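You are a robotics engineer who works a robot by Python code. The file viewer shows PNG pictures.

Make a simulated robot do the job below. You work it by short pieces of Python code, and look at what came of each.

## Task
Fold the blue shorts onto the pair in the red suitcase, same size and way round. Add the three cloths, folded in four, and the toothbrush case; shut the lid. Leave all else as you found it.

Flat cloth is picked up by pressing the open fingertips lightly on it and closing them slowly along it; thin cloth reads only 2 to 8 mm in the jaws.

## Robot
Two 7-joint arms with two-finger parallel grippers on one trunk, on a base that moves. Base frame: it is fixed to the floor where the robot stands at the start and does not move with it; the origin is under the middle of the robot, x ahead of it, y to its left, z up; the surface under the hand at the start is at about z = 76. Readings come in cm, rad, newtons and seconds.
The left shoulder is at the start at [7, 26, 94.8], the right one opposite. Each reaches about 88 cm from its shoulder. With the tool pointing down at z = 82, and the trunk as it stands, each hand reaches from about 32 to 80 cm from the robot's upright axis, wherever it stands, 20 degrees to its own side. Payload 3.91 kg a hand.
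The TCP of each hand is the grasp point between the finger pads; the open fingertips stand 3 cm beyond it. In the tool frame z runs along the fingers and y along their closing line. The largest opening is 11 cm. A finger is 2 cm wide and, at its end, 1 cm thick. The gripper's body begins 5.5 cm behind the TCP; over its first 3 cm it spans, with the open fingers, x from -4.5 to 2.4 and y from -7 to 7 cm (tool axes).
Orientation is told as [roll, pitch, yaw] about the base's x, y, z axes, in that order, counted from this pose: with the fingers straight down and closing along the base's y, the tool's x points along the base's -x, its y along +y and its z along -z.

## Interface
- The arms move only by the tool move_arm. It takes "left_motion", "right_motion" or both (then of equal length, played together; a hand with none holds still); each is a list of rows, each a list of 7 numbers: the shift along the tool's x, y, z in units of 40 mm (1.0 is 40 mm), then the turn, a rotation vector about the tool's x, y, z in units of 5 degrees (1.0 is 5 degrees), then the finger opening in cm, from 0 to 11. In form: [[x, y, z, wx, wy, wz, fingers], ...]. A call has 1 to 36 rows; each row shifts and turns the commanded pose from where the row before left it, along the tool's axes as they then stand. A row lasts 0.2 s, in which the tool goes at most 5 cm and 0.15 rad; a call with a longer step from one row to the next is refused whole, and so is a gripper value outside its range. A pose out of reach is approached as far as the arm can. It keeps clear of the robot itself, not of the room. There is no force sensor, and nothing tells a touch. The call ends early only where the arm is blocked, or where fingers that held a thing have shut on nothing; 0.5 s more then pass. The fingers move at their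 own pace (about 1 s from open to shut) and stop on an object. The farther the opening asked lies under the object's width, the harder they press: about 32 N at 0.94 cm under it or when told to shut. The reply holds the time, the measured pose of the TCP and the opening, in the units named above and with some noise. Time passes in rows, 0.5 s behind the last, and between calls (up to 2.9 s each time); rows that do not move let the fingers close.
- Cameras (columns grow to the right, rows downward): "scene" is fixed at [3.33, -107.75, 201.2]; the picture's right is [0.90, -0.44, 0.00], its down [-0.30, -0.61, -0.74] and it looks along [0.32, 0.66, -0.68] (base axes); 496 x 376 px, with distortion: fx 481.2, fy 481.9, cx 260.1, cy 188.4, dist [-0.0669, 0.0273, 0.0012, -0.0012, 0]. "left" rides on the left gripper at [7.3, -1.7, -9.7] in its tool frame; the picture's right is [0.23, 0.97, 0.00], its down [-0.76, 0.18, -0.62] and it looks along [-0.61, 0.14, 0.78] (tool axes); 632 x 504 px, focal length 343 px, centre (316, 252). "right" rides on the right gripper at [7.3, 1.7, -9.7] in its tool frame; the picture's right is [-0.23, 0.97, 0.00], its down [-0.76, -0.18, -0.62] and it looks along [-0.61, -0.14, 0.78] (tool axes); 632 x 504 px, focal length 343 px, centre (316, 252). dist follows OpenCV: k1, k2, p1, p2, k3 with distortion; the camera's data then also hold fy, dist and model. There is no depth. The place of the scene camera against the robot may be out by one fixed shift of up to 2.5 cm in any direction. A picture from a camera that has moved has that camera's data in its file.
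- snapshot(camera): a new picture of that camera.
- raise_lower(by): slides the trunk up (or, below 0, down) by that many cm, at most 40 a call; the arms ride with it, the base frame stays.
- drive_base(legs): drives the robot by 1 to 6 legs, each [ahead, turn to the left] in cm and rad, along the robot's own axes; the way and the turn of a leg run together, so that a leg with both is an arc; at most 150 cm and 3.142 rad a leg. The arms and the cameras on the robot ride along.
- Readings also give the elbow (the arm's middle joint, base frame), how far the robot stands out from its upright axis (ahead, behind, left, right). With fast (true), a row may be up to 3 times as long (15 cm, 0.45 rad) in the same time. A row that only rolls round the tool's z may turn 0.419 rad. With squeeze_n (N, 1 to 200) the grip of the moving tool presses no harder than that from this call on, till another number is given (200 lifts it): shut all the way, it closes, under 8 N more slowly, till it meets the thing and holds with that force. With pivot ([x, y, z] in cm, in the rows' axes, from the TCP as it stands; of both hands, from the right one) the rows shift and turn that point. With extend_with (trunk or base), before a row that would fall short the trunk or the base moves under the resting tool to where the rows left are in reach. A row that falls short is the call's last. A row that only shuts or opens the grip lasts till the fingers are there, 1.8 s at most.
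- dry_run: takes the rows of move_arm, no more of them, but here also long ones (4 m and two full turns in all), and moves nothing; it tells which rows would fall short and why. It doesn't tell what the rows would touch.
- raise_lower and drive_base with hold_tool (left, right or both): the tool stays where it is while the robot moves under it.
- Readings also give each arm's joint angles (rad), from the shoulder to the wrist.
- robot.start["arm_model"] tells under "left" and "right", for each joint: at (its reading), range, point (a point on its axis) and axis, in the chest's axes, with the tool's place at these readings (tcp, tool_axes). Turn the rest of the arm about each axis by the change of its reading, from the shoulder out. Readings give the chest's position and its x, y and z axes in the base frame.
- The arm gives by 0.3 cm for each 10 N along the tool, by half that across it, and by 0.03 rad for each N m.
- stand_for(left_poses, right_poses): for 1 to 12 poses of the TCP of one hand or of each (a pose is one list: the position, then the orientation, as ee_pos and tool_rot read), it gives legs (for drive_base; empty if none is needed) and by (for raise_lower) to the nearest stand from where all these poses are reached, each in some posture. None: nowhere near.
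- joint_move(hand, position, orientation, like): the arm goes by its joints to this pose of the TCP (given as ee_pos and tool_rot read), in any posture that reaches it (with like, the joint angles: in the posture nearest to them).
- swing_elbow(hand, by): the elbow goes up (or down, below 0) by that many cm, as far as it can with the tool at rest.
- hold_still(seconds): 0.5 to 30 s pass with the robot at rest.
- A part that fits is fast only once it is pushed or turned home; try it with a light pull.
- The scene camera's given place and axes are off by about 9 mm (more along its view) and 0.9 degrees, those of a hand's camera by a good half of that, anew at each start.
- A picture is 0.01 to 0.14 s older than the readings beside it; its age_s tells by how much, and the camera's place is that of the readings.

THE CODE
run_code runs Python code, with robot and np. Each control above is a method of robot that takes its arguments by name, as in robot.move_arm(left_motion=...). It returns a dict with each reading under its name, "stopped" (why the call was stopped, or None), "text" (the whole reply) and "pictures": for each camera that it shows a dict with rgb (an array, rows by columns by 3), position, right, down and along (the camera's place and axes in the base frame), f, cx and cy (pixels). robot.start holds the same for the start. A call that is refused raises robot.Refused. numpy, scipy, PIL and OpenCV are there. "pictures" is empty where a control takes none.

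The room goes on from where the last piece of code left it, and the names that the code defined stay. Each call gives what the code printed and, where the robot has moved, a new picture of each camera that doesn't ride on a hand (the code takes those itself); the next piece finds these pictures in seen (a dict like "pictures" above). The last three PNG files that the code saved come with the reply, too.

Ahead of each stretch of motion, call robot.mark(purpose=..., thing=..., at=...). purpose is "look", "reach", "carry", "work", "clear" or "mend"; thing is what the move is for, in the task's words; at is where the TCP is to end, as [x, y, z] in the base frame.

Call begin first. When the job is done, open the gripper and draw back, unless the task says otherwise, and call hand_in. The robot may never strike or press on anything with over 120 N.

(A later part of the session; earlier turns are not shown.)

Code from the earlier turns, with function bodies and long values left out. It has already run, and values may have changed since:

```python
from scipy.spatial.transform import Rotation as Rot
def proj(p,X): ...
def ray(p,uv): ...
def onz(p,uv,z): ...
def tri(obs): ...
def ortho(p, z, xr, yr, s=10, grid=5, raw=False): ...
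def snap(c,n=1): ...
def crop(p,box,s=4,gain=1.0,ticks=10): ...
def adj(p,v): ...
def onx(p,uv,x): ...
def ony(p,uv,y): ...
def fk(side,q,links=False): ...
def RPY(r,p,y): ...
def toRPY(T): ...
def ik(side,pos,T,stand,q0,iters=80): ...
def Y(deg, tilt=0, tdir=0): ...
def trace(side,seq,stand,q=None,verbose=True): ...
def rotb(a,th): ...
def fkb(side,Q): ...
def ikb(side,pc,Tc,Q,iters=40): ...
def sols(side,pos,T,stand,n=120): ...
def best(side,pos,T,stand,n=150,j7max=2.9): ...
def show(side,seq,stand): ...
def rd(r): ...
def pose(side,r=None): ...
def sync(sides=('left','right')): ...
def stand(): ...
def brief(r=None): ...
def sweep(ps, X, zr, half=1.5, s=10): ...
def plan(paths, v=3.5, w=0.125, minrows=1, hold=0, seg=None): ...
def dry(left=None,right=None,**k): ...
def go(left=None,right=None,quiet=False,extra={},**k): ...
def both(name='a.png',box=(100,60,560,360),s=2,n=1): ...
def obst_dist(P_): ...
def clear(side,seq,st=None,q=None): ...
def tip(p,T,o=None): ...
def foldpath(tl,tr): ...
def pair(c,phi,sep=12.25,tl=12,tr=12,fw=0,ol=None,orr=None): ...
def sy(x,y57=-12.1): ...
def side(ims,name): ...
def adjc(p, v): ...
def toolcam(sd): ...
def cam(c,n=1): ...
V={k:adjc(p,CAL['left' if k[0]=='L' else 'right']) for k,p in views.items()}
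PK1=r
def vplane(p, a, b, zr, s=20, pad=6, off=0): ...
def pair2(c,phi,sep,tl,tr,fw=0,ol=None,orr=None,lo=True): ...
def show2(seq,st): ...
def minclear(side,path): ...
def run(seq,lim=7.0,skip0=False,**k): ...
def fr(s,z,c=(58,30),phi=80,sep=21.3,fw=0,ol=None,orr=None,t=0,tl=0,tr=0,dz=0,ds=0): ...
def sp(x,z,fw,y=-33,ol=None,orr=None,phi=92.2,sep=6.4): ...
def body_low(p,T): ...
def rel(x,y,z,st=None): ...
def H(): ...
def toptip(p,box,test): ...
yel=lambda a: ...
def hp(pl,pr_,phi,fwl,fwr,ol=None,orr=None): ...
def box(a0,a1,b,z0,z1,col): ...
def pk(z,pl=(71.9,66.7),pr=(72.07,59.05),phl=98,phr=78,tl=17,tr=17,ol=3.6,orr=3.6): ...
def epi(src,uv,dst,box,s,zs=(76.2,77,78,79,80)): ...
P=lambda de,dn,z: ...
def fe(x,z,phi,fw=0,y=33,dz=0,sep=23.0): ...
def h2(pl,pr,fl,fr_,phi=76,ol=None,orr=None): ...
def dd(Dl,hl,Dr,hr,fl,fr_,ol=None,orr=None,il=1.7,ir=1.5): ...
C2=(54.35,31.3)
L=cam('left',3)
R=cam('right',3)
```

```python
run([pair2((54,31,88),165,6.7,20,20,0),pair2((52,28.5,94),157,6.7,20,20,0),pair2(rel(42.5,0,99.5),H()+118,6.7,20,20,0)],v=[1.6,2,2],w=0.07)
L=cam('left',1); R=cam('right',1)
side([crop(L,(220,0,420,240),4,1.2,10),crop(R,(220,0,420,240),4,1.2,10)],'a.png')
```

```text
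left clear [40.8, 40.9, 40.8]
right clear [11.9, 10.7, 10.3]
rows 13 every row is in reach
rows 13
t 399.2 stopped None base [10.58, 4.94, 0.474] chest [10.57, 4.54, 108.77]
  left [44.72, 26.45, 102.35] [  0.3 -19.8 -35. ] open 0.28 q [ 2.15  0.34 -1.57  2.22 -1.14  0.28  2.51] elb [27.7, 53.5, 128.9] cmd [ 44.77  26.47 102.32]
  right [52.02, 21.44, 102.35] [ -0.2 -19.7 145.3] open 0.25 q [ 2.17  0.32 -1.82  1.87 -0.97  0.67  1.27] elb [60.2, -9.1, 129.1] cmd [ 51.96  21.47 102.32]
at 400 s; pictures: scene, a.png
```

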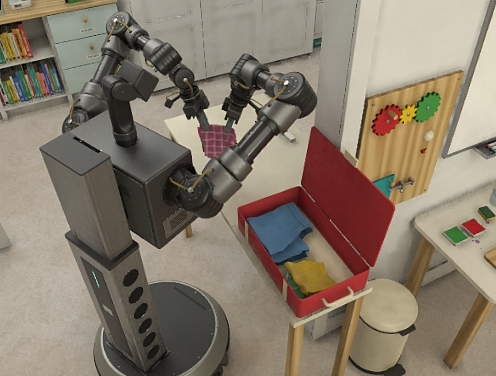

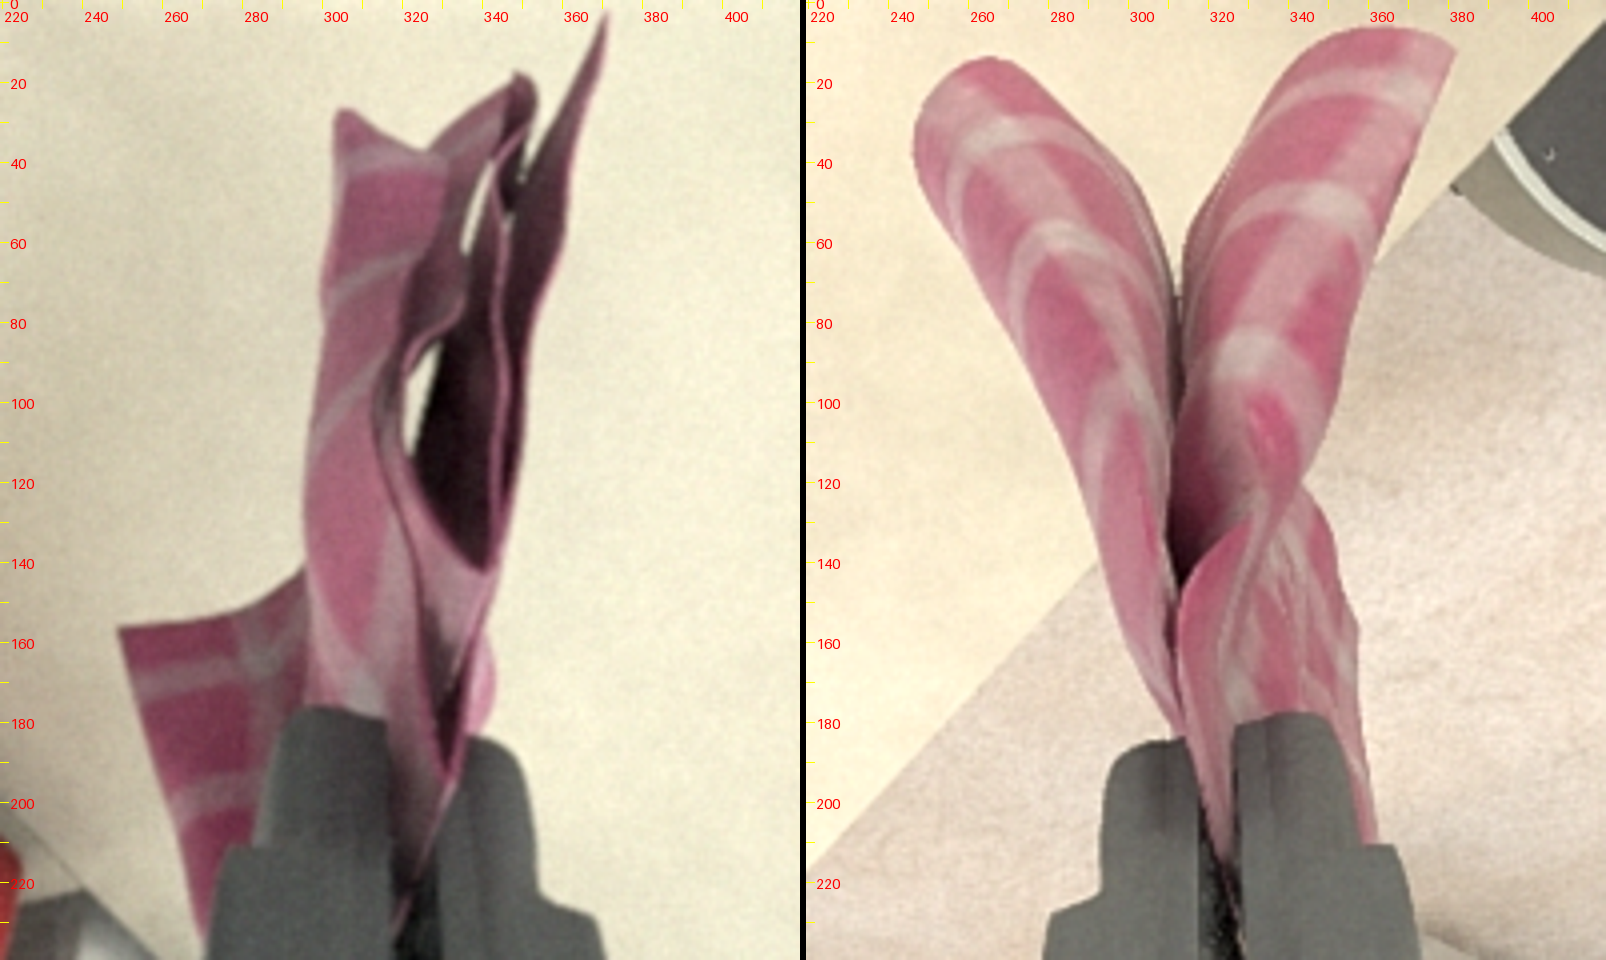

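```python
robot.mark(purpose='carry',thing='pink cloth',at=[52.5,-32.5,85])
r=rd(robot.drive_base(legs=[[0,-1.04]])); sync(); brief(); print(r['stopped'])
spp=lambda x,z,fw,y=-32.5,**k: sp(x,z,fw,y=y,sep=6.7,**k)
run([spp(56,98,12,y=-29.5),spp(65.5,92,25)],v=2.4,w=0.09)
L=cam('left',1); R=cam('right',1)
side([crop(L,(120,0,560,320),2,1.2,20),crop(R,(80,0,520,320),2,1.2,20)],'a.png')
```

```text
t 403.1 stopped None base [10.48, 4.3, -0.564] chest [10.6, 4.59, 108.77]
  left [46.71, -13.96, 102.26] [  0.2 -19.8 -94.8] open 0.28 q [ 2.15  0.34 -1.57  2.22 -1.14  0.27  2.51] elb [61.5, 14.2, 128.8] cmd [ 46.71 -13.96 102.26]
  right [46.01, -22.8, 102.39] [  0.  -20.1  85. ] open 0.25 q [ 2.17  0.32 -1.81  1.86 -0.97  0.67  1.27] elb [23.6, -45.4, 129.0] cmd [ 46.01 -22.8  102.39]
None
left clear [14.0, 12.2]
right clear [19.3, 12.7]
rows 12 every row is in reach
rows 12
t 406.4 stopped None base [10.47, 4.3, -0.564] chest [10.53, 4.54, 108.78]
  left [64.12, -27.78, 94.52] [ 26.4 -18.1 -96.6] open 0.28 q [ 2.01  0.03 -1.96  1.56 -1.12 -0.1   2.06] elb [58.9, 2.7, 123.8] cmd [ 64.14 -27.85  94.55]
  right [64.45, -36.6, 94.53] [-26.5 -18.  100.9] open 0.25 q [ 1.92  0.25 -2.05  1.21 -0.7   0.57  0.57] elb [29.1, -45.8, 120.1] cmd [ 64.48 -36.6   94.55]
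at 407 s; pictures: scene, a.png
```

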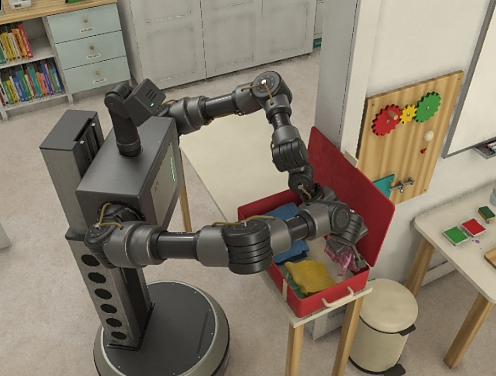

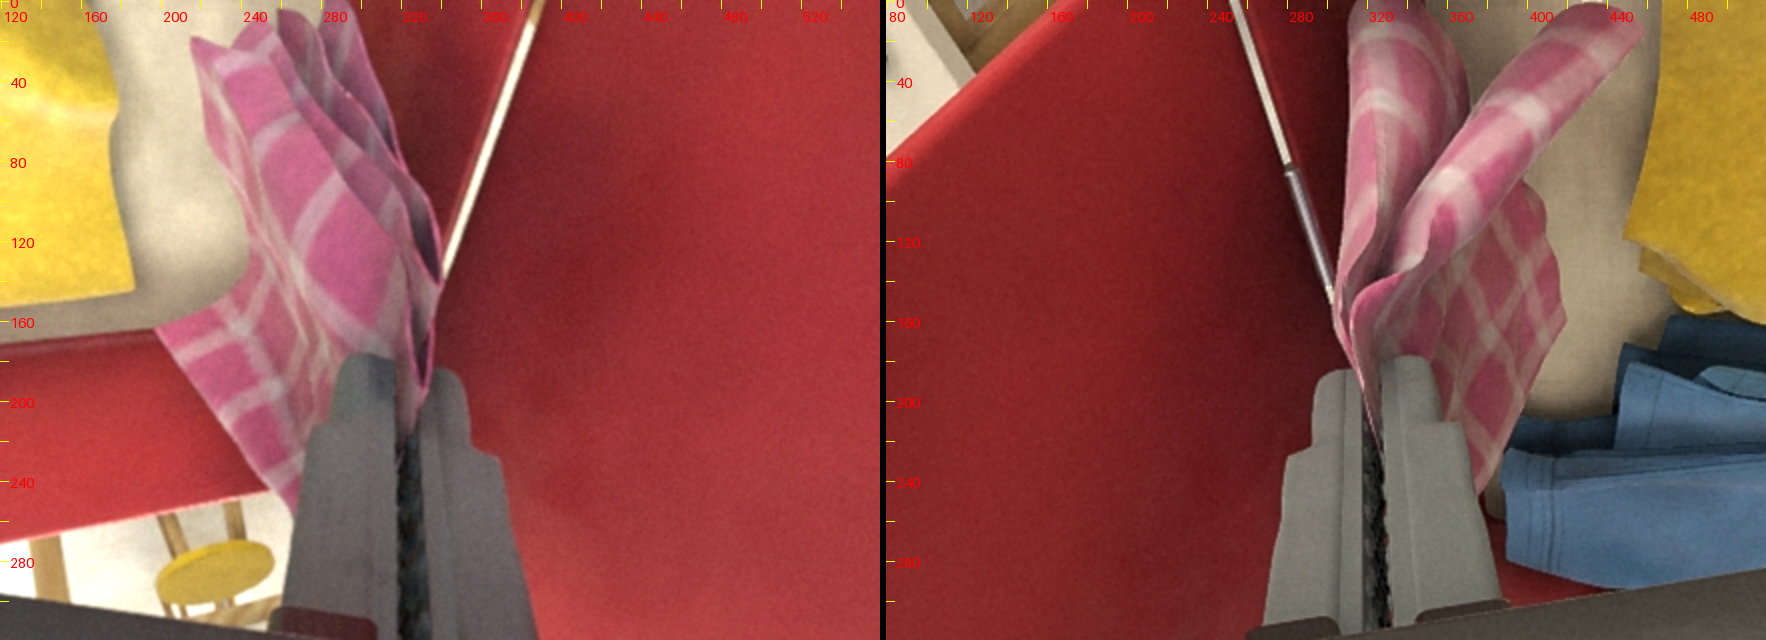

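```python
for a,b in (((197,162),(458,15)),((215,18),(420,160))):
    X,res=tri([(L,a),(R,b)]); print(np.round(X,1),np.round(res,1))
X,res=tri([(L,(187,145)),(R,(467,-10))]); print('y',np.round(X,1),np.round(res,1))
print(np.round(onz(L,(187,145),79),1),np.round(onz(L,(179,53),79.5),1),np.round(onz(R,(449,118),79.5),1))
```

```text
[ 62.3 -37.2  80.8] [[-1.   0.1]
 [-1.4  0.2]]
[ 63.5 -27.2  81. ] [[-2.4 -0.3]
 [-1.6  0.1]]
y [ 62.1 -37.4  78.8] [[ 0.8 -0. ]
 [ 1.2 -0.1]]
[ 62.  -37.2  79. ] [ 61.9 -30.   79.5] [ 61.9 -30.   79.5]
at 407 s; pictures: none, as the robot has not moved
```

```python
run([spp(66.4,90.5,27),spp(66.2,88.4,27),spp(62,87.2,25),spp(59,86.2,21)],v=[1.0,1.0,1.3,1.3],w=0.08)
L=cam('left',1); R=cam('right',1)
side([crop(L,(120,0,560,320),2,1.2,20),crop(R,(80,0,520,320),2,1.2,20)],'a.png')
```

```text
left clear [11.5, 10.9, 11.1, 11.9]
right clear [12.1, 12.1, 13.4, 16.4]
rows 11 every row is in reach
rows 11
t 410.0 stopped None base [10.48, 4.3, -0.564] chest [10.58, 4.55, 108.77]
  left [57.83, -28.07, 88.83] [ 22.4 -18.7 -95.2] open 0.28 q [ 1.92 -0.03 -1.94  1.66 -1.13 -0.18  2.24] elb [58.4, 0.0, 120.8] cmd [ 57.82 -28.09  88.83]
  right [58.16, -36.82, 88.85] [-22.  -18.4  99.6] open 0.25 q [ 1.88  0.37 -2.07  1.47 -0.7   0.44  0.61] elb [25.9, -49.4, 118.5] cmd [ 58.16 -36.84  88.83]
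at 410 s; pictures: scene, a.png
```

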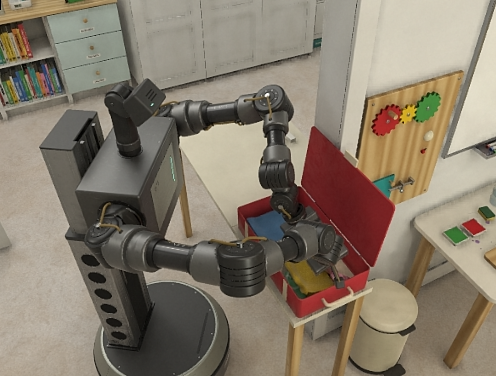

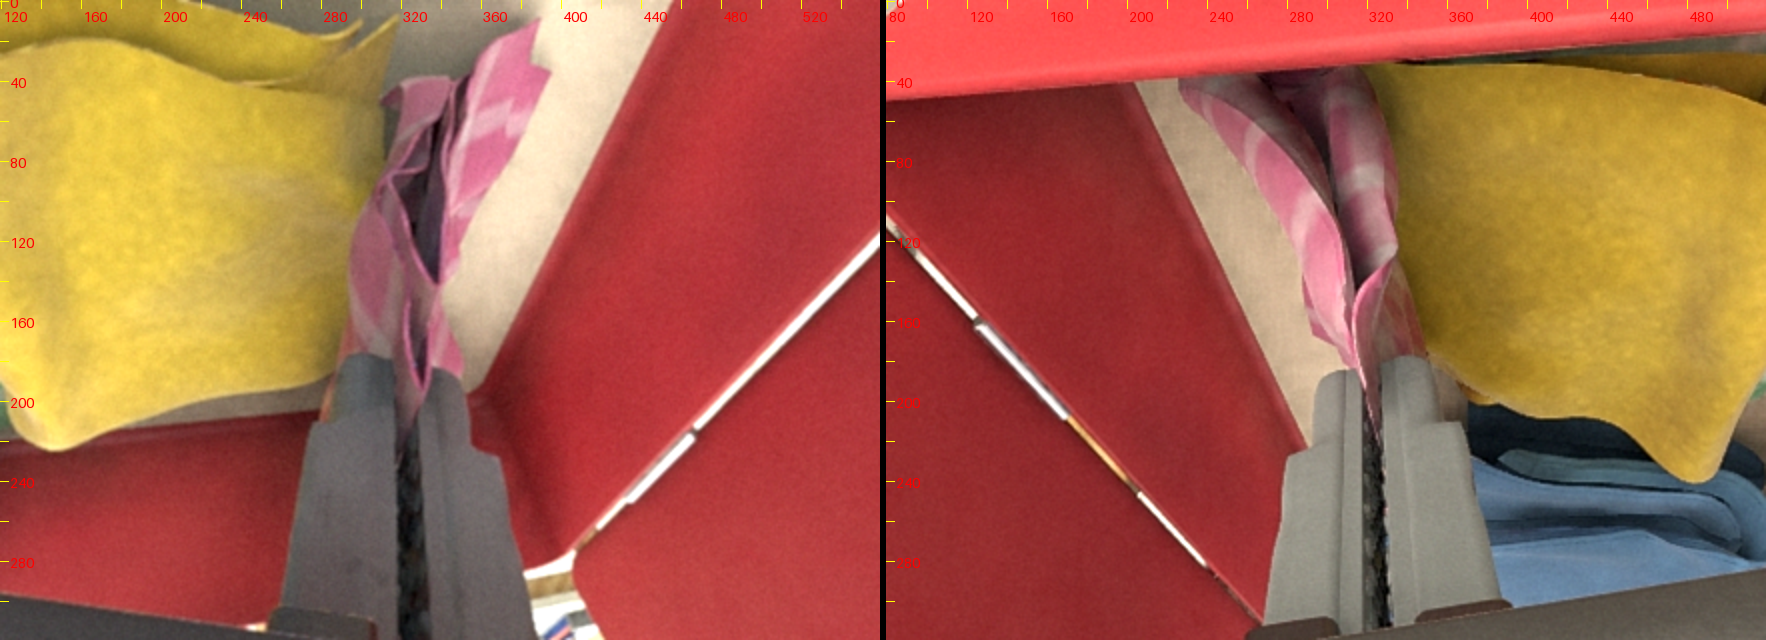

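```python
run([spp(55.5,84.3,12),spp(52.6,82.4,3)],v=1.3,w=0.09)
L=cam('left',2); R=cam('right',2)
side([crop(L,(140,20,580,320),2,1.2,20),crop(R,(80,20,520,320),2,1.2,20)],'a.png')
side([ortho(p,80,(43,73),(-46,-18),s=26,grid=5) for p in (L,R)],'b.png')
```

```text
left clear [11.3, 10.1]
right clear [18.1, 18.9]
rows 7 every row is in reach
rows 7
t 411.9 stopped None base [10.48, 4.3, -0.564] chest [10.59, 4.55, 108.77]
  left [52.31, -28.3, 85.2] [  3.2 -19.9 -88.7] open 0.28 q [ 1.8   0.02 -1.85  1.66 -1.04 -0.06  2.25] elb [60.6, 1.0, 116.4] cmd [ 52.28 -28.3   85.22]
  right [52.65, -37.06, 85.18] [ -3.2 -20.1  93.2] open 0.25 q [ 1.87  0.31 -2.14  1.43 -0.87  0.62  0.62] elb [27.6, -48.0, 118.2] cmd [ 52.62 -37.05  85.22]
at 412 s; pictures: scene, a.png, b.png
```

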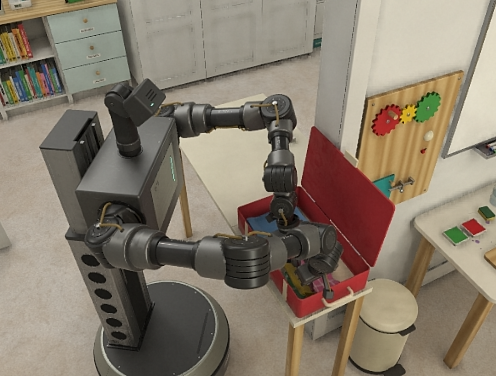

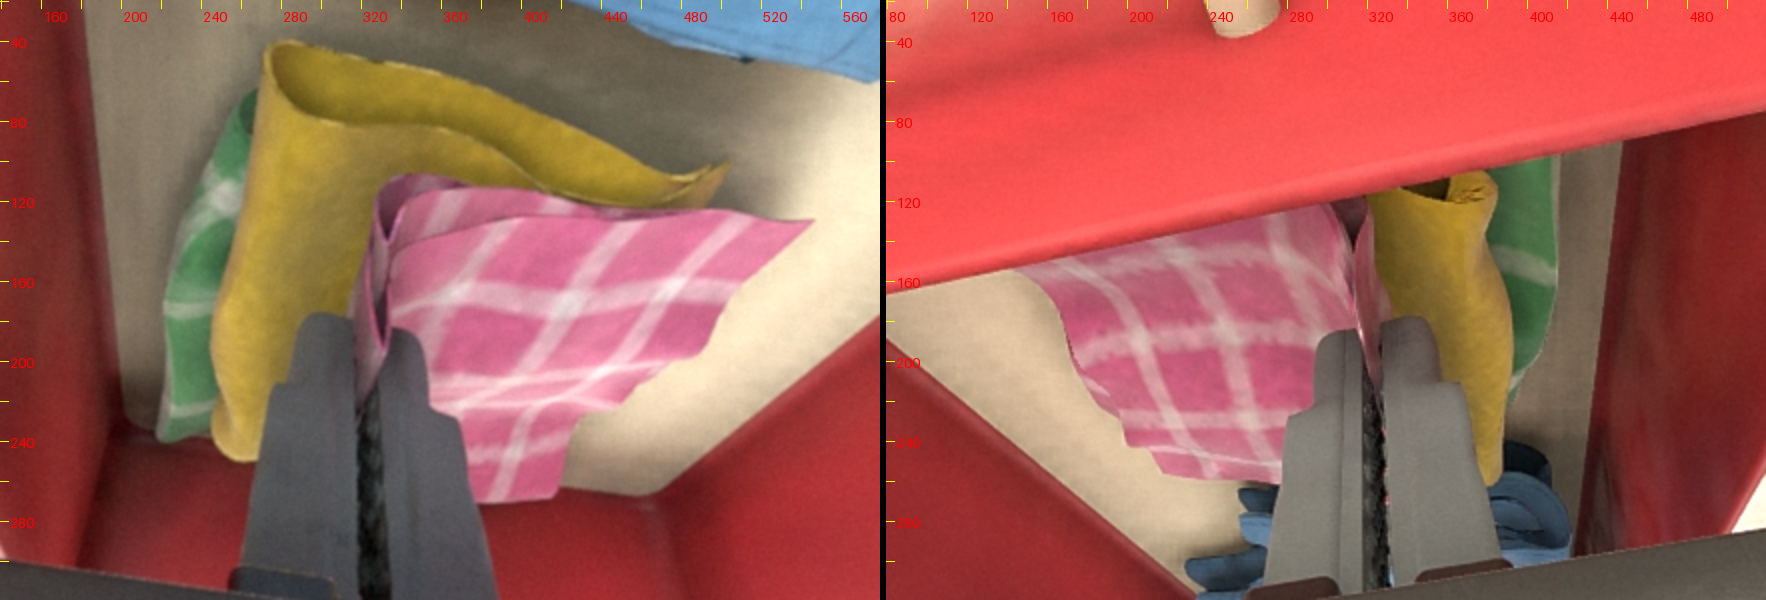

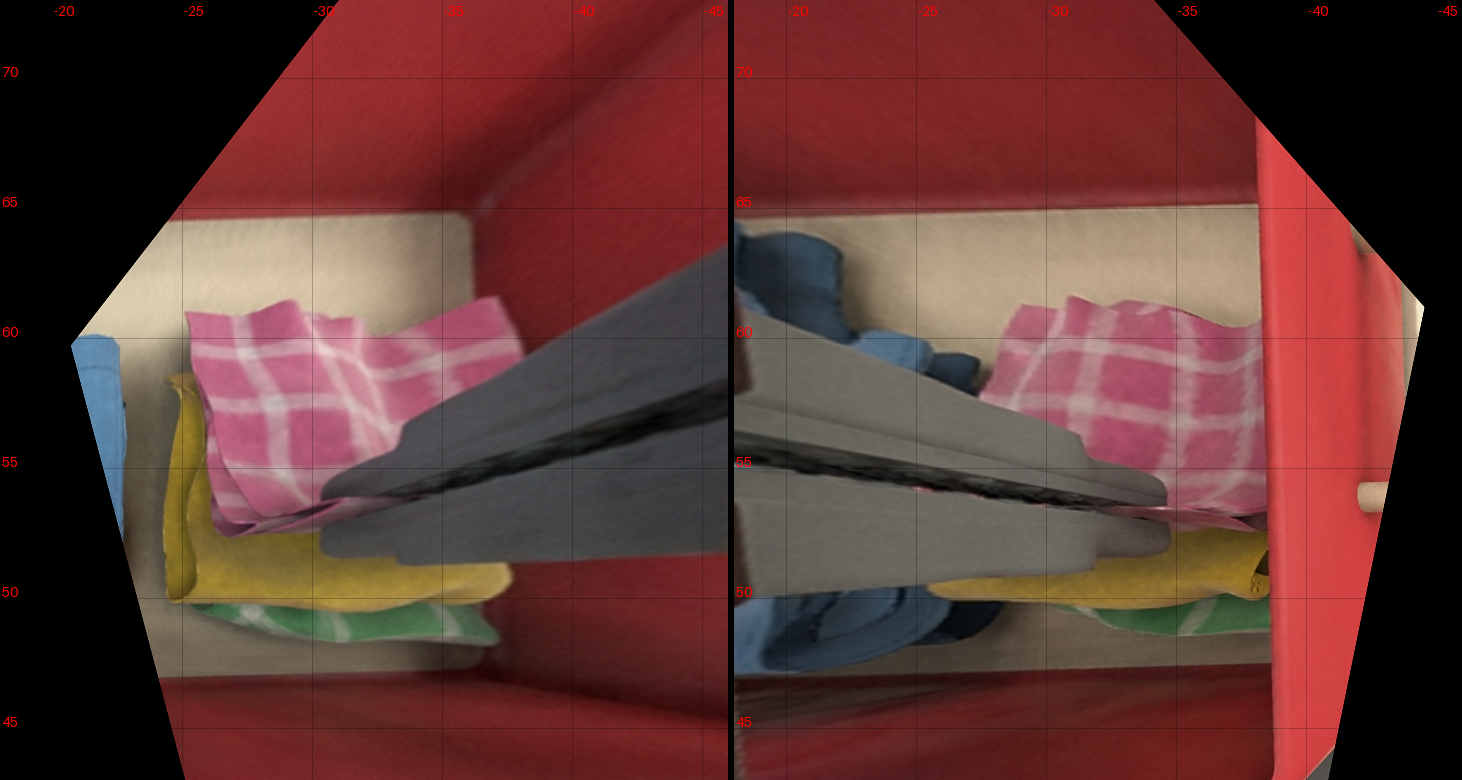

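```python
robot.mark(purpose='clear',thing='pink cloth',at=[51.5,-29,99])
go([(None,None,2.2)],[(None,None,2.2)],quiet=True)
run([spp(51.0,84.6,2,ol=2.4,orr=2.4), spp(50.5,88,0,ol=2.8,orr=2.8), pair2((52,-28,97),95,18,10,10,0,5,5)], v=[1.5,2.2,3.3])
L=cam('left',2); R=cam('right',2)
a=ortho(L,81,(43,73),(-46,-18),s=28,grid=5); b=ortho(R,81,(43,73),(-46,-18),s=28,grid=5)
side([a,b],'a.png')
both('b.png',(100,0,560,340))
```

```text
left clear [10.6, 10.8, 11.0]
right clear [19.7, 20.8, 19.4]
rows 9 every row is in reach
rows 9
t 415.1 stopped None base [10.48, 4.3, -0.564] chest [10.57, 4.49, 108.71]
  left [51.14, -18.54, 99.98] [  0.1 -10.1 -84.8] open 4.97 q [ 2.14  0.18 -1.74  1.89 -1.2   0.38  2.44] elb [59.4, 8.6, 128.7] cmd [ 51.17 -18.52  99.95]
  right [52.8, -37.51, 99.98] [  0.3 -10.   94.8] open 5.05 q [ 2.19  0.17 -2.22  1.35 -1.08  0.86  0.55] elb [27.3, -41.5, 129.1] cmd [ 52.83 -37.48  99.95]
at 415 s; pictures: scene, a.png, b.png
```

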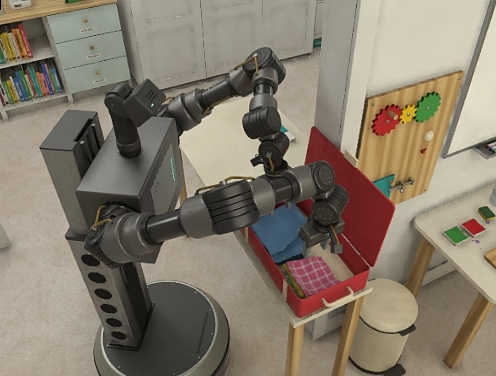

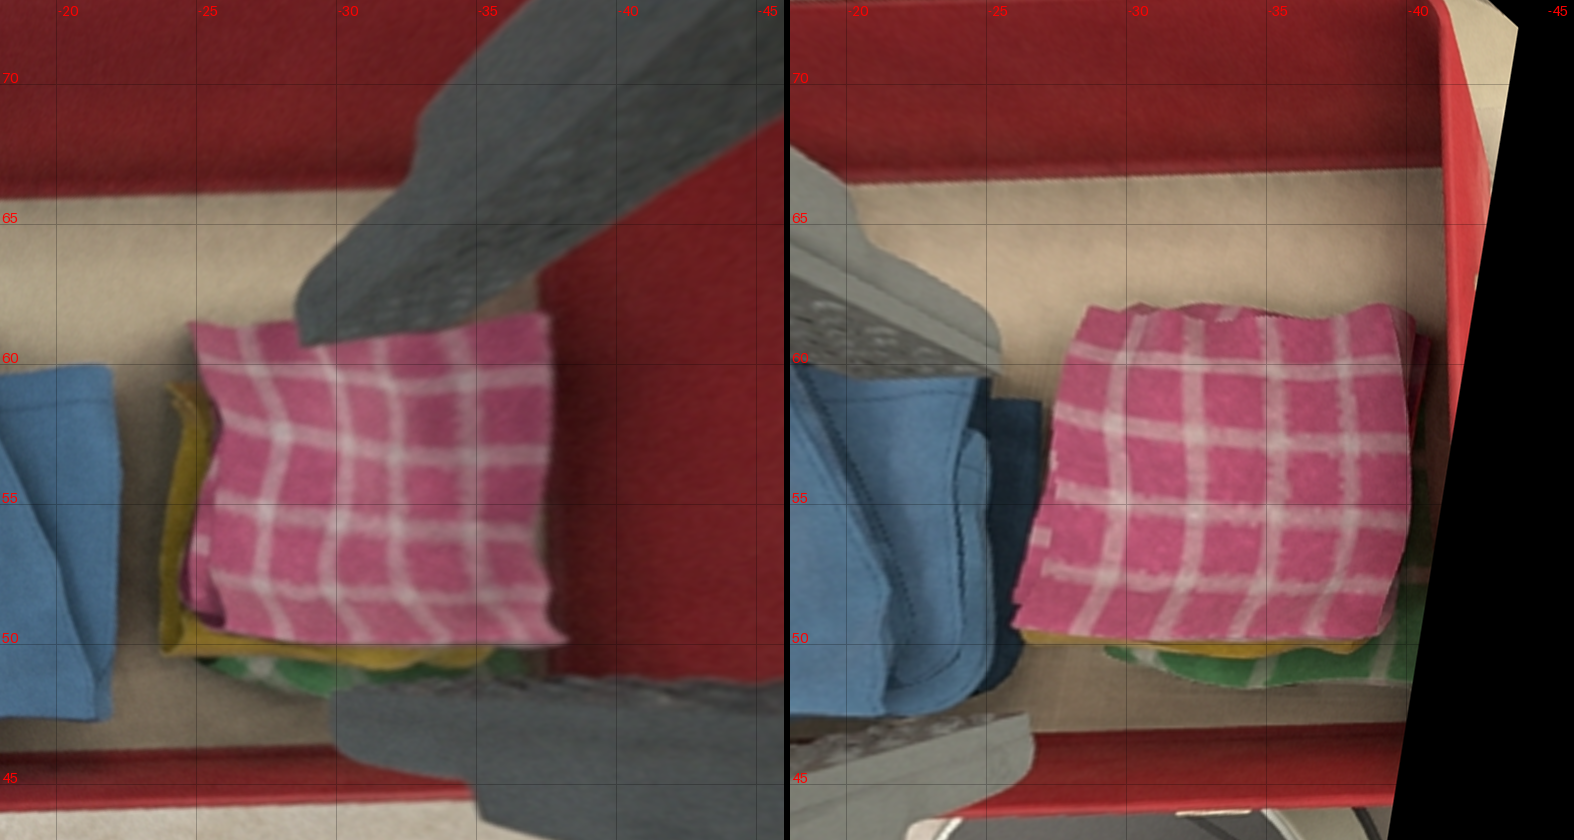

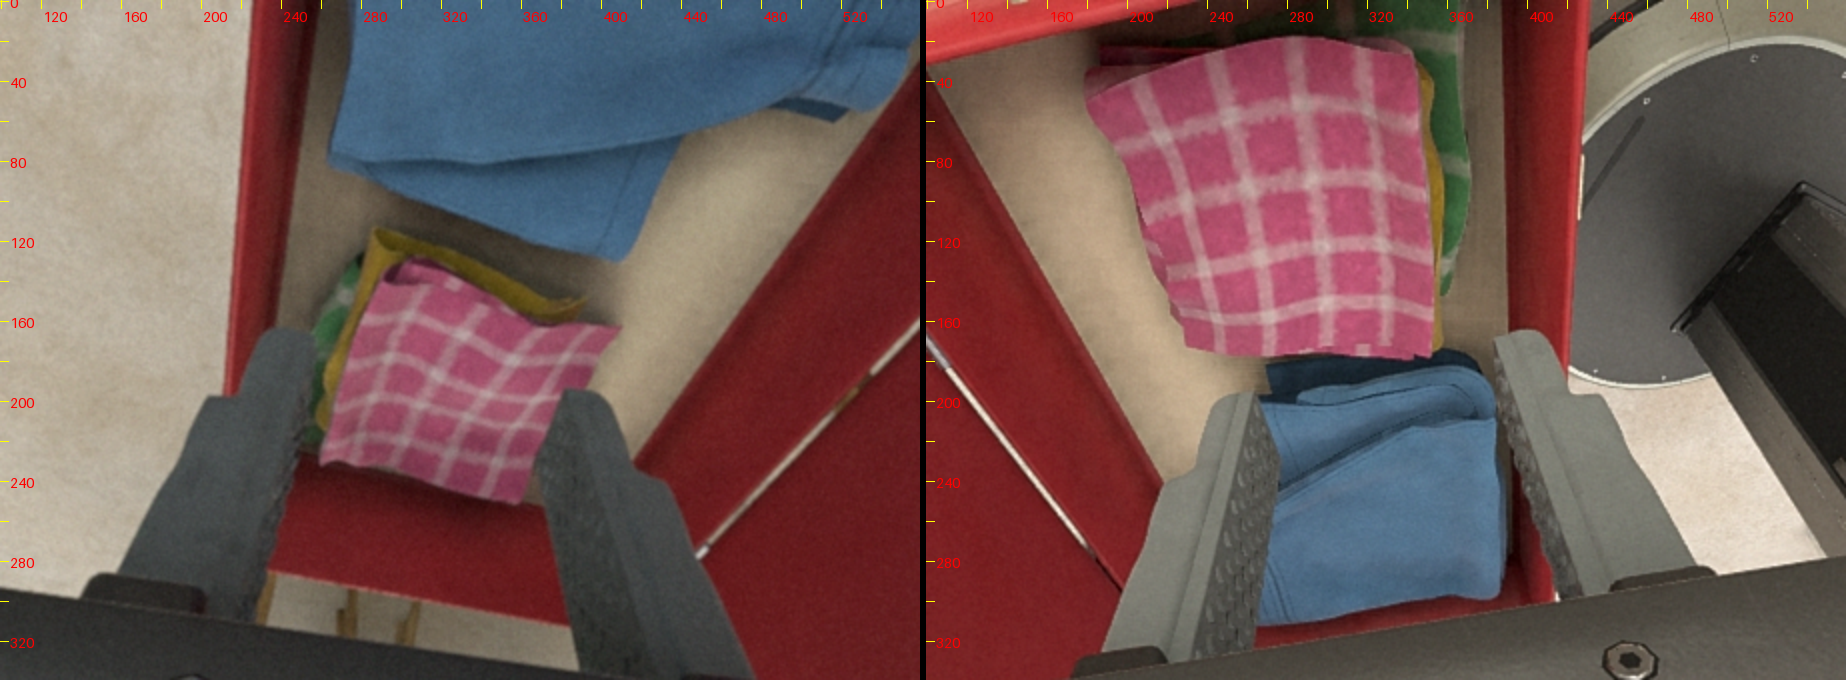

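```python
V['LP']=L; V['RP']=R
for nm,a,b in (('far-left',(410,162),(230,172)),('near-right',(260,230),(344,28)),('near-left',(287,141),(352,177)),('far-right',(357,250),(180,50))):
    X,res=tri([(L,a),(R,b)]); print(nm,np.round(X,1),np.round(res,1).tolist())
side([ortho(p,76.4,(55,76),(-46,-6),s=22,grid=2) for p in (L,R)],'a.png')
side([ortho(p,85.3,(62,76),(-46,-6),s=22,grid=2) for p in (L,R)],'b.png')
ims=[ortho(p,78,(78,92),(30,54),s=30,grid=2) for p in (V['RG1'],PK1)]
side(ims,'c.png')
```

```text
far-left [ 63.1 -26.6  77.5] [[0.8, 0.4], [0.8, -0.4]]
near-right [ 50.1 -38.6  80.3] [[0.4, 0.1], [0.6, -0.2]]
near-left [ 50.4 -26.2  81.1] [[1.9, 0.4], [1.7, -0.4]]
far-right [ 62.4 -39.   79.4] [[1.1, 0.5], [1.9, -0.8]]
at 415 s; pictures: a.png, b.png, c.png
```

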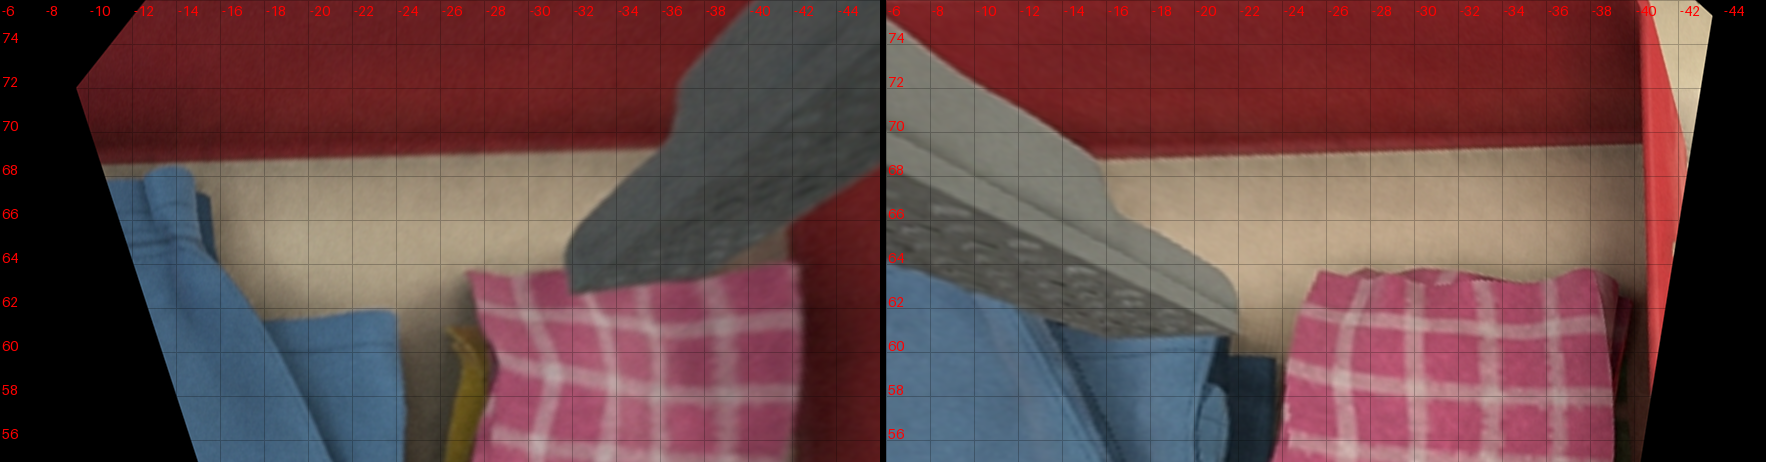

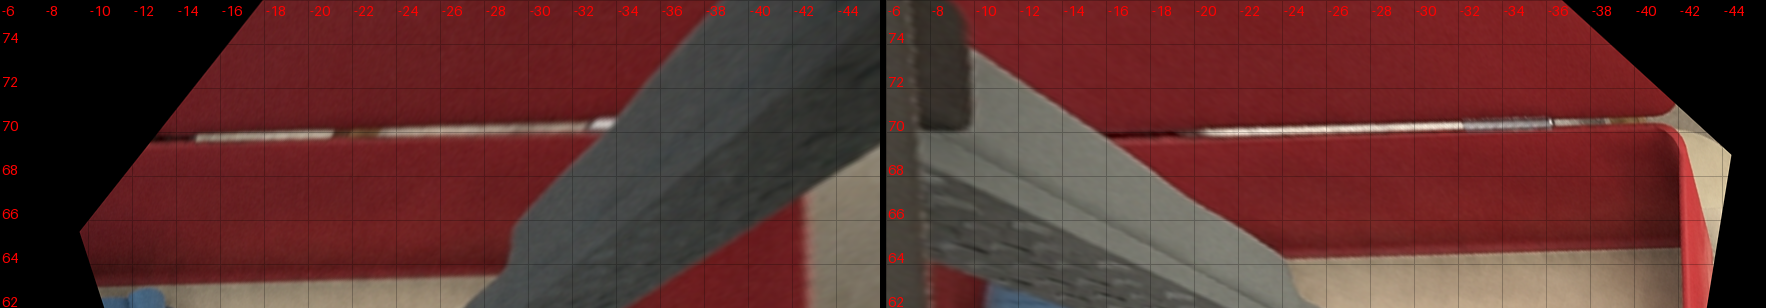

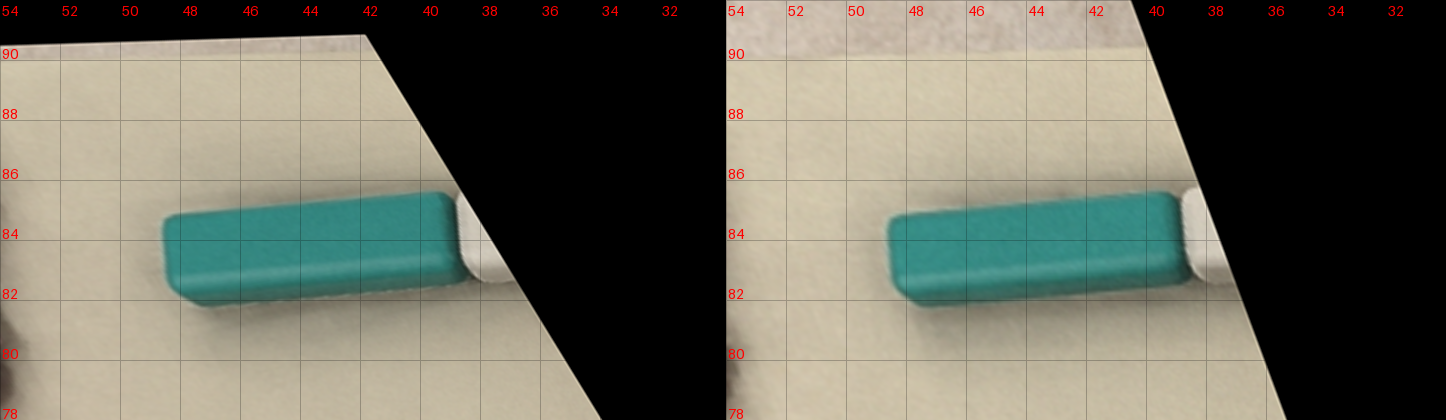

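```python
pl=pose('left')
for uv in ((20,283),(597,367)):
    d=np.array(onz(L,uv,76))-L['position']; dt=pl[1].T@d; c=pl[1].T@(L['position']-pl[0])
    print(np.round(c+dt*(-5.5-c[2])/dt[2],1))
def TC(yaw,fw,side_):  # fw: fingers forward (about the case's long axis), side_: fingers toward the case's -y end
    a=np.radians(yaw-180); e=np.array([np.cos(a),np.sin(a),0]); n=np.array([np.sin(a),-np.cos(a),0])
    return Rot.from_rotvec(-e*np.radians(fw)).as_matrix()@Y(yaw,side_,yaw)
T1=TC(275,5,10); print(np.round(T1,2))
T2=TC(272.2,13,10)
seqL=[tip((57,8,97),TC(275,2,10),5.5),tip((76,33,91),TC(275,5,10),6),tip((84,41,83),T1,6),tip((84.2,41,77),T1,6),tip((82,39,86),T1),tip((60,12,95),TC(274,8,10)),tip((57,-10,95),T2),tip((63.5,-23,89),T2),tip((65.2,-24.3,77.6),T2)]
dry(seqL[:4]); print(minclear('left',seqL))
show('left',[(w[0],w[1]) for w in seqL],stand())
```

```text
[ 2.4 -5.4 -5.5]
[ 2.4  5.3 -5.5]
[[-0.07  0.99  0.1 ]
 [ 0.98  0.09 -0.17]
 [-0.17  0.09 -0.98]]
rows 24 left hand would fall short: row 15, 16, 17, 18, 19, 20, 21 (row 15: joint 3, 5 at its end (1 is at the shoulder); short by 3.5 cm and 0.0 rad; another posture of the arm reaches the last pose; with extend_with the robot looks for a place from which the rows are in reach)
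[15.9, 19.8, 34.6, 41.7, 39.8, 17.6, 16.1, 11.3, 8.7]
l [56.85  8.51 99.95] m0.04 [ 2.8  0.7 -2.5  2.5 -0.8  0.4  2.2] e[ 54.  36. 136.]
l [75.7  33.5  93.94] --
l [83.7  41.5  85.94] m0.13 [ 2.3  1.4 -2.4  1.2 -1.3  0.3  0.5] e[ 57.  49. 113.]
l [83.9  41.5  79.94] m0.26 [ 1.9  1.4 -2.2  1.2 -1.2  0.3  0.5] e[ 58.  49. 110.]
l [81.7  39.5  88.94] m0.04 [ 2.5  1.4 -2.5  1.4 -1.4  0.2  0.6] e[ 56.  50. 114.]
l [59.55 12.49 97.93] --
l [56.32 -9.5  97.88] m0.32 [ 2.3  0.3 -2.   2.2 -1.1  0.2  2.4] e[ 60.  15. 132.]
l [ 62.82 -22.5   91.88] m0.37 [ 2.1  0.  -2.2  1.6 -0.9  0.2  2.2] e[ 58.   4. 127.]
l [ 64.52 -23.8   80.48] m0.44 [ 1.8  0.  -2.1  1.5 -1.   0.   2. ] e[ 61.   2. 116.]
at 415 s; pictures: scene
```

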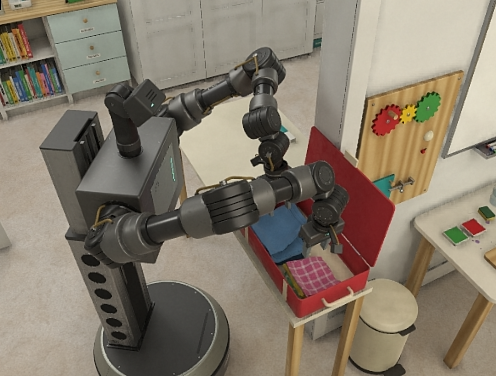

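```python
for sd in (10,5,0):
    T1=TC(275,5,sd); T2=TC(272.2,11,sd)
    seqL=[tip((56,-4,92),TC(275,2,8),5.5),tip((60,10,88),TC(275,4,sd),5.5),tip((73,29,84),T1,6),tip((83.5,40.5,82),T1,6),tip((84.2,41,77),T1,6)]
    seqB=[tip((83.5,40.3,81),T1),tip((73,29,84),T1),tip((61,13,88.5),TC(274,7,sd)),tip((59,-6,89),T2),tip((63.5,-22,88),T2),tip((65.3,-24.3,84),T2),tip((65.3,-24.3,77.6),T2)]
    print(sd); dry(seqL); print(minclear('left',seqL+seqB))
    show('left',[(w[0],w[1]) for w in seqL+seqB],stand())
```

```text
10
rows 23 every row is in reach
[14.1, 14.3, 19.4, 33.9, 41.4, 41.0, 30.1, 16.4, 13.7, 10.7, 8.6, 8.1]
l [55.86 -3.59 94.97] m0.22 [ 2.2  0.5 -1.9  2.3 -1.2  0.3  2.4] e[ 64.  21. 127.]
l [59.75 10.5  90.95] m0.02 [ 2.4  0.9 -2.4  2.5 -1.   0.1  2.1] e[ 61.  36. 127.]
l [72.7  29.5  86.94] m0.03 [ 2.6  1.5 -2.5  2.  -1.4  0.1  1.1] e[ 55.  52. 112.]
l [83.2  41.   84.94] m0.15 [ 2.3  1.4 -2.4  1.3 -1.3  0.3  0.5] e[ 57.  49. 113.]
l [83.9  41.5  79.94] m0.27 [ 2.   1.4 -2.2  1.2 -1.2  0.3  0.5] e[ 58.  49. 111.]
l [83.2  40.8  83.94] m0.16 [ 2.2  1.4 -2.4  1.3 -1.3  0.3  0.5] e[ 57.  49. 113.]
l [72.7  29.5  86.94] m0.05 [ 2.5  1.5 -2.5  2.  -1.4  0.1  1.1] e[ 55.  52. 112.]
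l [60.6  13.49 91.43] --
l [58.42 -5.5  91.9 ] m0.24 [ 2.1  0.5 -1.9  2.3 -1.2  0.   2.4] e[ 64.  18. 125.]
l [ 62.92 -21.5   90.9 ] m0.44 [ 2.1  0.1 -2.1  1.6 -1.   0.2  2.1] e[ 60.   5. 125.]
l [ 64.72 -23.8   86.9 ] m0.43 [ 1.9  0.1 -2.1  1.5 -1.   0.2  2. ] e[ 61.   3. 121.]
l [ 64.72 -23.8   80.5 ] m0.44 [ 1.8  0.1 -2.1  1.4 -1.   0.   2. ] e[ 62.   2. 115.]
5
rows 23 every row is in reach
[14.1, 14.2, 18.1, 32.5, 39.9, 39.6, 28.7, 17.3, 13.5, 10.7, 8.7, 8.1]
l [55.86 -3.59 94.97] m0.22 [ 2.1  0.5 -1.8  2.3 -1.2  0.3  2.4] e[ 64.  21. 125.]
l [59.77 10.24 90.98] m0.05 [ 2.4  0.8 -2.4  2.5 -1.   0.1  2.1] e[ 61.  33. 129.]
l [72.72 29.24 86.98] m0.05 [ 2.5  1.4 -2.5  2.  -1.4  0.1  1.2] e[ 56.  50. 114.]
l [83.22 40.74 84.98] m0.12 [ 2.2  1.4 -2.4  1.3 -1.4  0.2  0.6] e[ 58.  49. 113.]
l [83.92 41.24 79.98] m0.26 [ 2.   1.4 -2.3  1.2 -1.2  0.2  0.6] e[ 59.  48. 111.]
l [83.22 40.54 83.98] m0.01 [ 2.3  1.3 -2.6  1.3 -1.2  0.2  0.6] e[ 58.  48. 114.]
l [72.72 29.24 86.98] m0.05 [ 2.5  1.4 -2.5  2.  -1.4  0.1  1.2] e[ 56.  50. 114.]
l [60.62 13.24 91.47] m0.01 [ 2.5  0.9 -2.4  2.5 -1.1  0.1  2.1] e[ 60.  37. 127.]
l [58.42 -5.76 91.93] m0.30 [ 2.2  0.4 -2.   2.2 -1.1  0.1  2.4] e[ 63.  16. 128.]
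l [ 62.92 -21.76  90.93] m0.39 [ 2.1  0.  -2.1  1.5 -1.1  0.3  2.1] e[ 59.   3. 125.]
l [ 64.72 -24.06  86.93] m0.34 [ 2.  -0.  -2.2  1.4 -1.   0.3  2.1] e[ 58.   0. 122.]
l [ 64.72 -24.06  80.53] m0.36 [ 1.8 -0.  -2.2  1.3 -1.   0.2  2. ] e[ 59.  -0. 117.]
0
rows 23 every row is in reach
[14.1, 13.9, 16.8, 30.7, 37.9, 37.7, 27.0, 16.6, 13.4, 10.7, 8.7, 8.1]
l [55.86 -3.59 94.97] m0.22 [ 2.1  0.5 -1.8  2.3 -1.2  0.3  2.4] e[ 64.  21. 126.]
l [59.79  9.98 90.99] m0.08 [ 2.4  0.7 -2.4  2.4 -1.1  0.2  2.2] e[ 62.  30. 129.]
l [72.74 28.98 86.99] m0.05 [ 2.4  1.3 -2.5  2.  -1.4  0.1  1.3] e[ 58.  48. 116.]
l [83.24 40.48 84.99] m0.09 [ 2.2  1.3 -2.4  1.3 -1.4  0.1  0.6] e[ 59.  48. 114.]
l [83.94 40.98 79.99] m0.23 [ 2.   1.3 -2.3  1.3 -1.2  0.1  0.6] e[ 59.  47. 112.]
l [83.24 40.28 83.99] m0.14 [ 2.2  1.3 -2.4  1.3 -1.3  0.2  0.6] e[ 59.  47. 114.]
l [72.74 28.98 86.99] m0.05 [ 2.5  1.3 -2.5  2.  -1.4  0.1  1.3] e[ 57.  48. 116.]
l [60.64 12.97 91.48] m0.04 [ 2.5  0.7 -2.5  2.5 -1.   0.1  2.1] e[ 60.  33. 130.]
l [58.43 -6.02 91.94] m0.35 [ 2.2  0.3 -2.1  2.2 -1.1  0.2  2.4] e[ 61.  13. 129.]
l [ 62.93 -22.02  90.94] m0.35 [ 2.1 -0.1 -2.2  1.4 -1.1  0.4  2.1] e[ 57.   1. 125.]
l [ 64.73 -24.32  86.94] m0.29 [ 2.  -0.1 -2.2  1.3 -1.1  0.4  2. ] e[ 57.  -2. 121.]
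l [ 64.73 -24.32  80.54] m0.28 [ 1.8 -0.1 -2.2  1.2 -1.1  0.3  2. ] e[ 57.  -3. 116.]
at 415 s; pictures: scene
```

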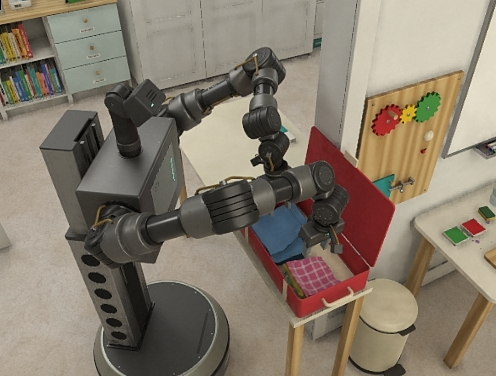

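```python
robot.mark(purpose='reach',thing='toothbrush case',at=[84,41.3,80])
T1=TC(275,5,8)
seqL=[tip((56,-4,92),TC(275,2,8),5.5),tip((61,10,88),TC(275,4,8),5.5),tip((73,29,84),T1,6),tip((83.6,40.6,82),T1,6)]
run([(w,None) for w in seqL],v=[3.8,4,4,3])
L=cam('left',2)
side([ortho(L,78,(76,92),(28,54),s=32,grid=2),crop(L,(100,0,560,340),2,1.1,20)],'a.png')
print(np.round(L['position'],1))
```

```text
left clear [14.1, 14.0, 18.6, 33.4]
rows 21 every row is in reach
rows 21
t 420.4 stopped None base [10.48, 4.3, -0.564] chest [10.58, 4.57, 108.75]
  left [83.16, 40.99, 84.99] [  4.9  -8.  -85.8] open 5.97 q [ 2.21  1.39 -2.3   1.27 -1.36  0.21  0.52] elb [57.4, 49.3, 112.4] cmd [83.31 40.99 84.96]
  right [52.86, -37.42, 99.99] [  0.3 -10.   94.8] open 5.05 q [ 2.19  0.17 -2.22  1.35 -1.08  0.86  0.55] elb [27.3, -41.5, 129.0] cmd [ 52.83 -37.48  99.95]
[80.1 49.2 93.2]
at 420 s; pictures: scene, a.png
```

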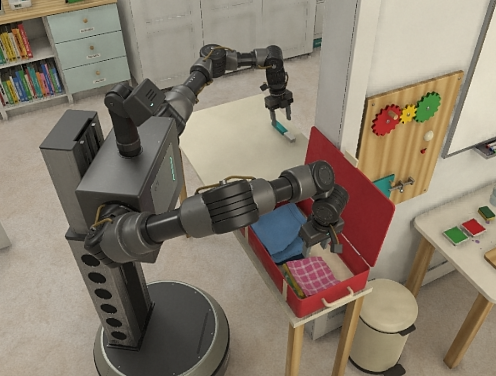

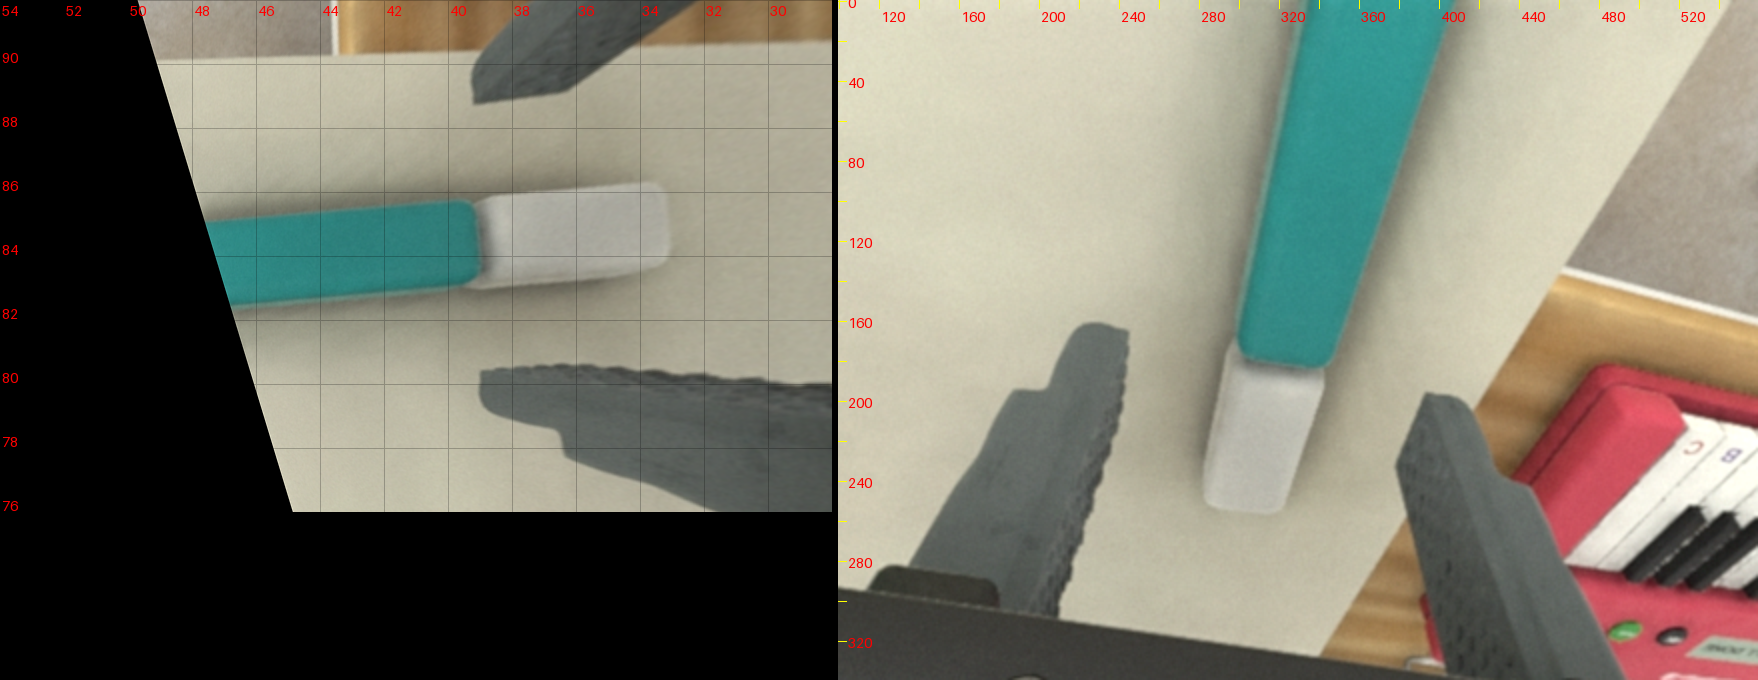

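```python
T1=TC(275,3,8)
run([(tip((84.22,41.2,79),T1,5),None),(tip((84.22,41.2,76.7),T1,4.6),None)],v=[1.8,1.2])
go(left=[(None,None,1.8)],seg=[1],hold=1)
robot.mark(purpose='carry',thing='toothbrush case',at=[64.7,-23.9,80.4])
run([(tip((83.6,40.4,81),T1),None)],v=1.6)
L=cam('left',1); crop(L,(100,0,560,340),2,1.1,20).save('a.png')
```

```text
left clear [40.9, 41.3]
rows 5 every row is in reach
rows 5
t 421.9 stopped None base [10.48, 4.3, -0.564] chest [10.57, 4.56, 108.85]
  left [83.9, 41.62, 79.71] [  3.   -8.1 -85.5] open 4.58 q [ 1.93  1.35 -2.22  1.17 -1.22  0.28  0.49] elb [58.9, 47.8, 110.9] cmd [84.03 41.6  79.67]
  right [52.85, -37.43, 99.98] [  0.3 -10.   94.9] open 5.05 q [ 2.18  0.17 -2.22  1.35 -1.08  0.86  0.55] elb [27.3, -41.5, 129.1] cmd [ 52.83 -37.48  99.95]
rows 2
t 422.9 stopped None base [10.48, 4.3, -0.564] chest [10.58, 4.57, 108.85]
  left [83.92, 41.62, 79.69] [  2.9  -8.1 -85.5] open 2.73 q [ 1.93  1.35 -2.22  1.17 -1.22  0.29  0.48] elb [58.9, 47.8, 110.9] cmd [84.03 41.6  79.67]
  right [52.86, -37.43, 99.98] [  0.3 -10.   94.8] open 5.05 q [ 2.18  0.17 -2.22  1.35 -1.08  0.86  0.55] elb [27.3, -41.5, 129.1] cmd [ 52.83 -37.48  99.95]
left clear [40.6]
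rows 3 every row is in reach
rows 3
t 424.0 stopped None base [10.48, 4.3, -0.564] chest [10.57, 4.56, 108.85]
  left [83.3, 40.78, 83.99] [  3.   -8.1 -85.5] open 2.73 q [ 2.05  1.37 -2.16  1.21 -1.38  0.23  0.49] elb [58.2, 48.4, 111.9] cmd [83.41 40.8  83.97]
  right [52.85, -37.43, 99.98] [  0.3 -10.   94.8] open 5.05 q [ 2.18  0.17 -2.22  1.35 -1.08  0.86  0.55] elb [27.3, -41.5, 129.1] cmd [ 52.83 -37.48  99.95]
at 424 s; pictures: scene, a.png
```

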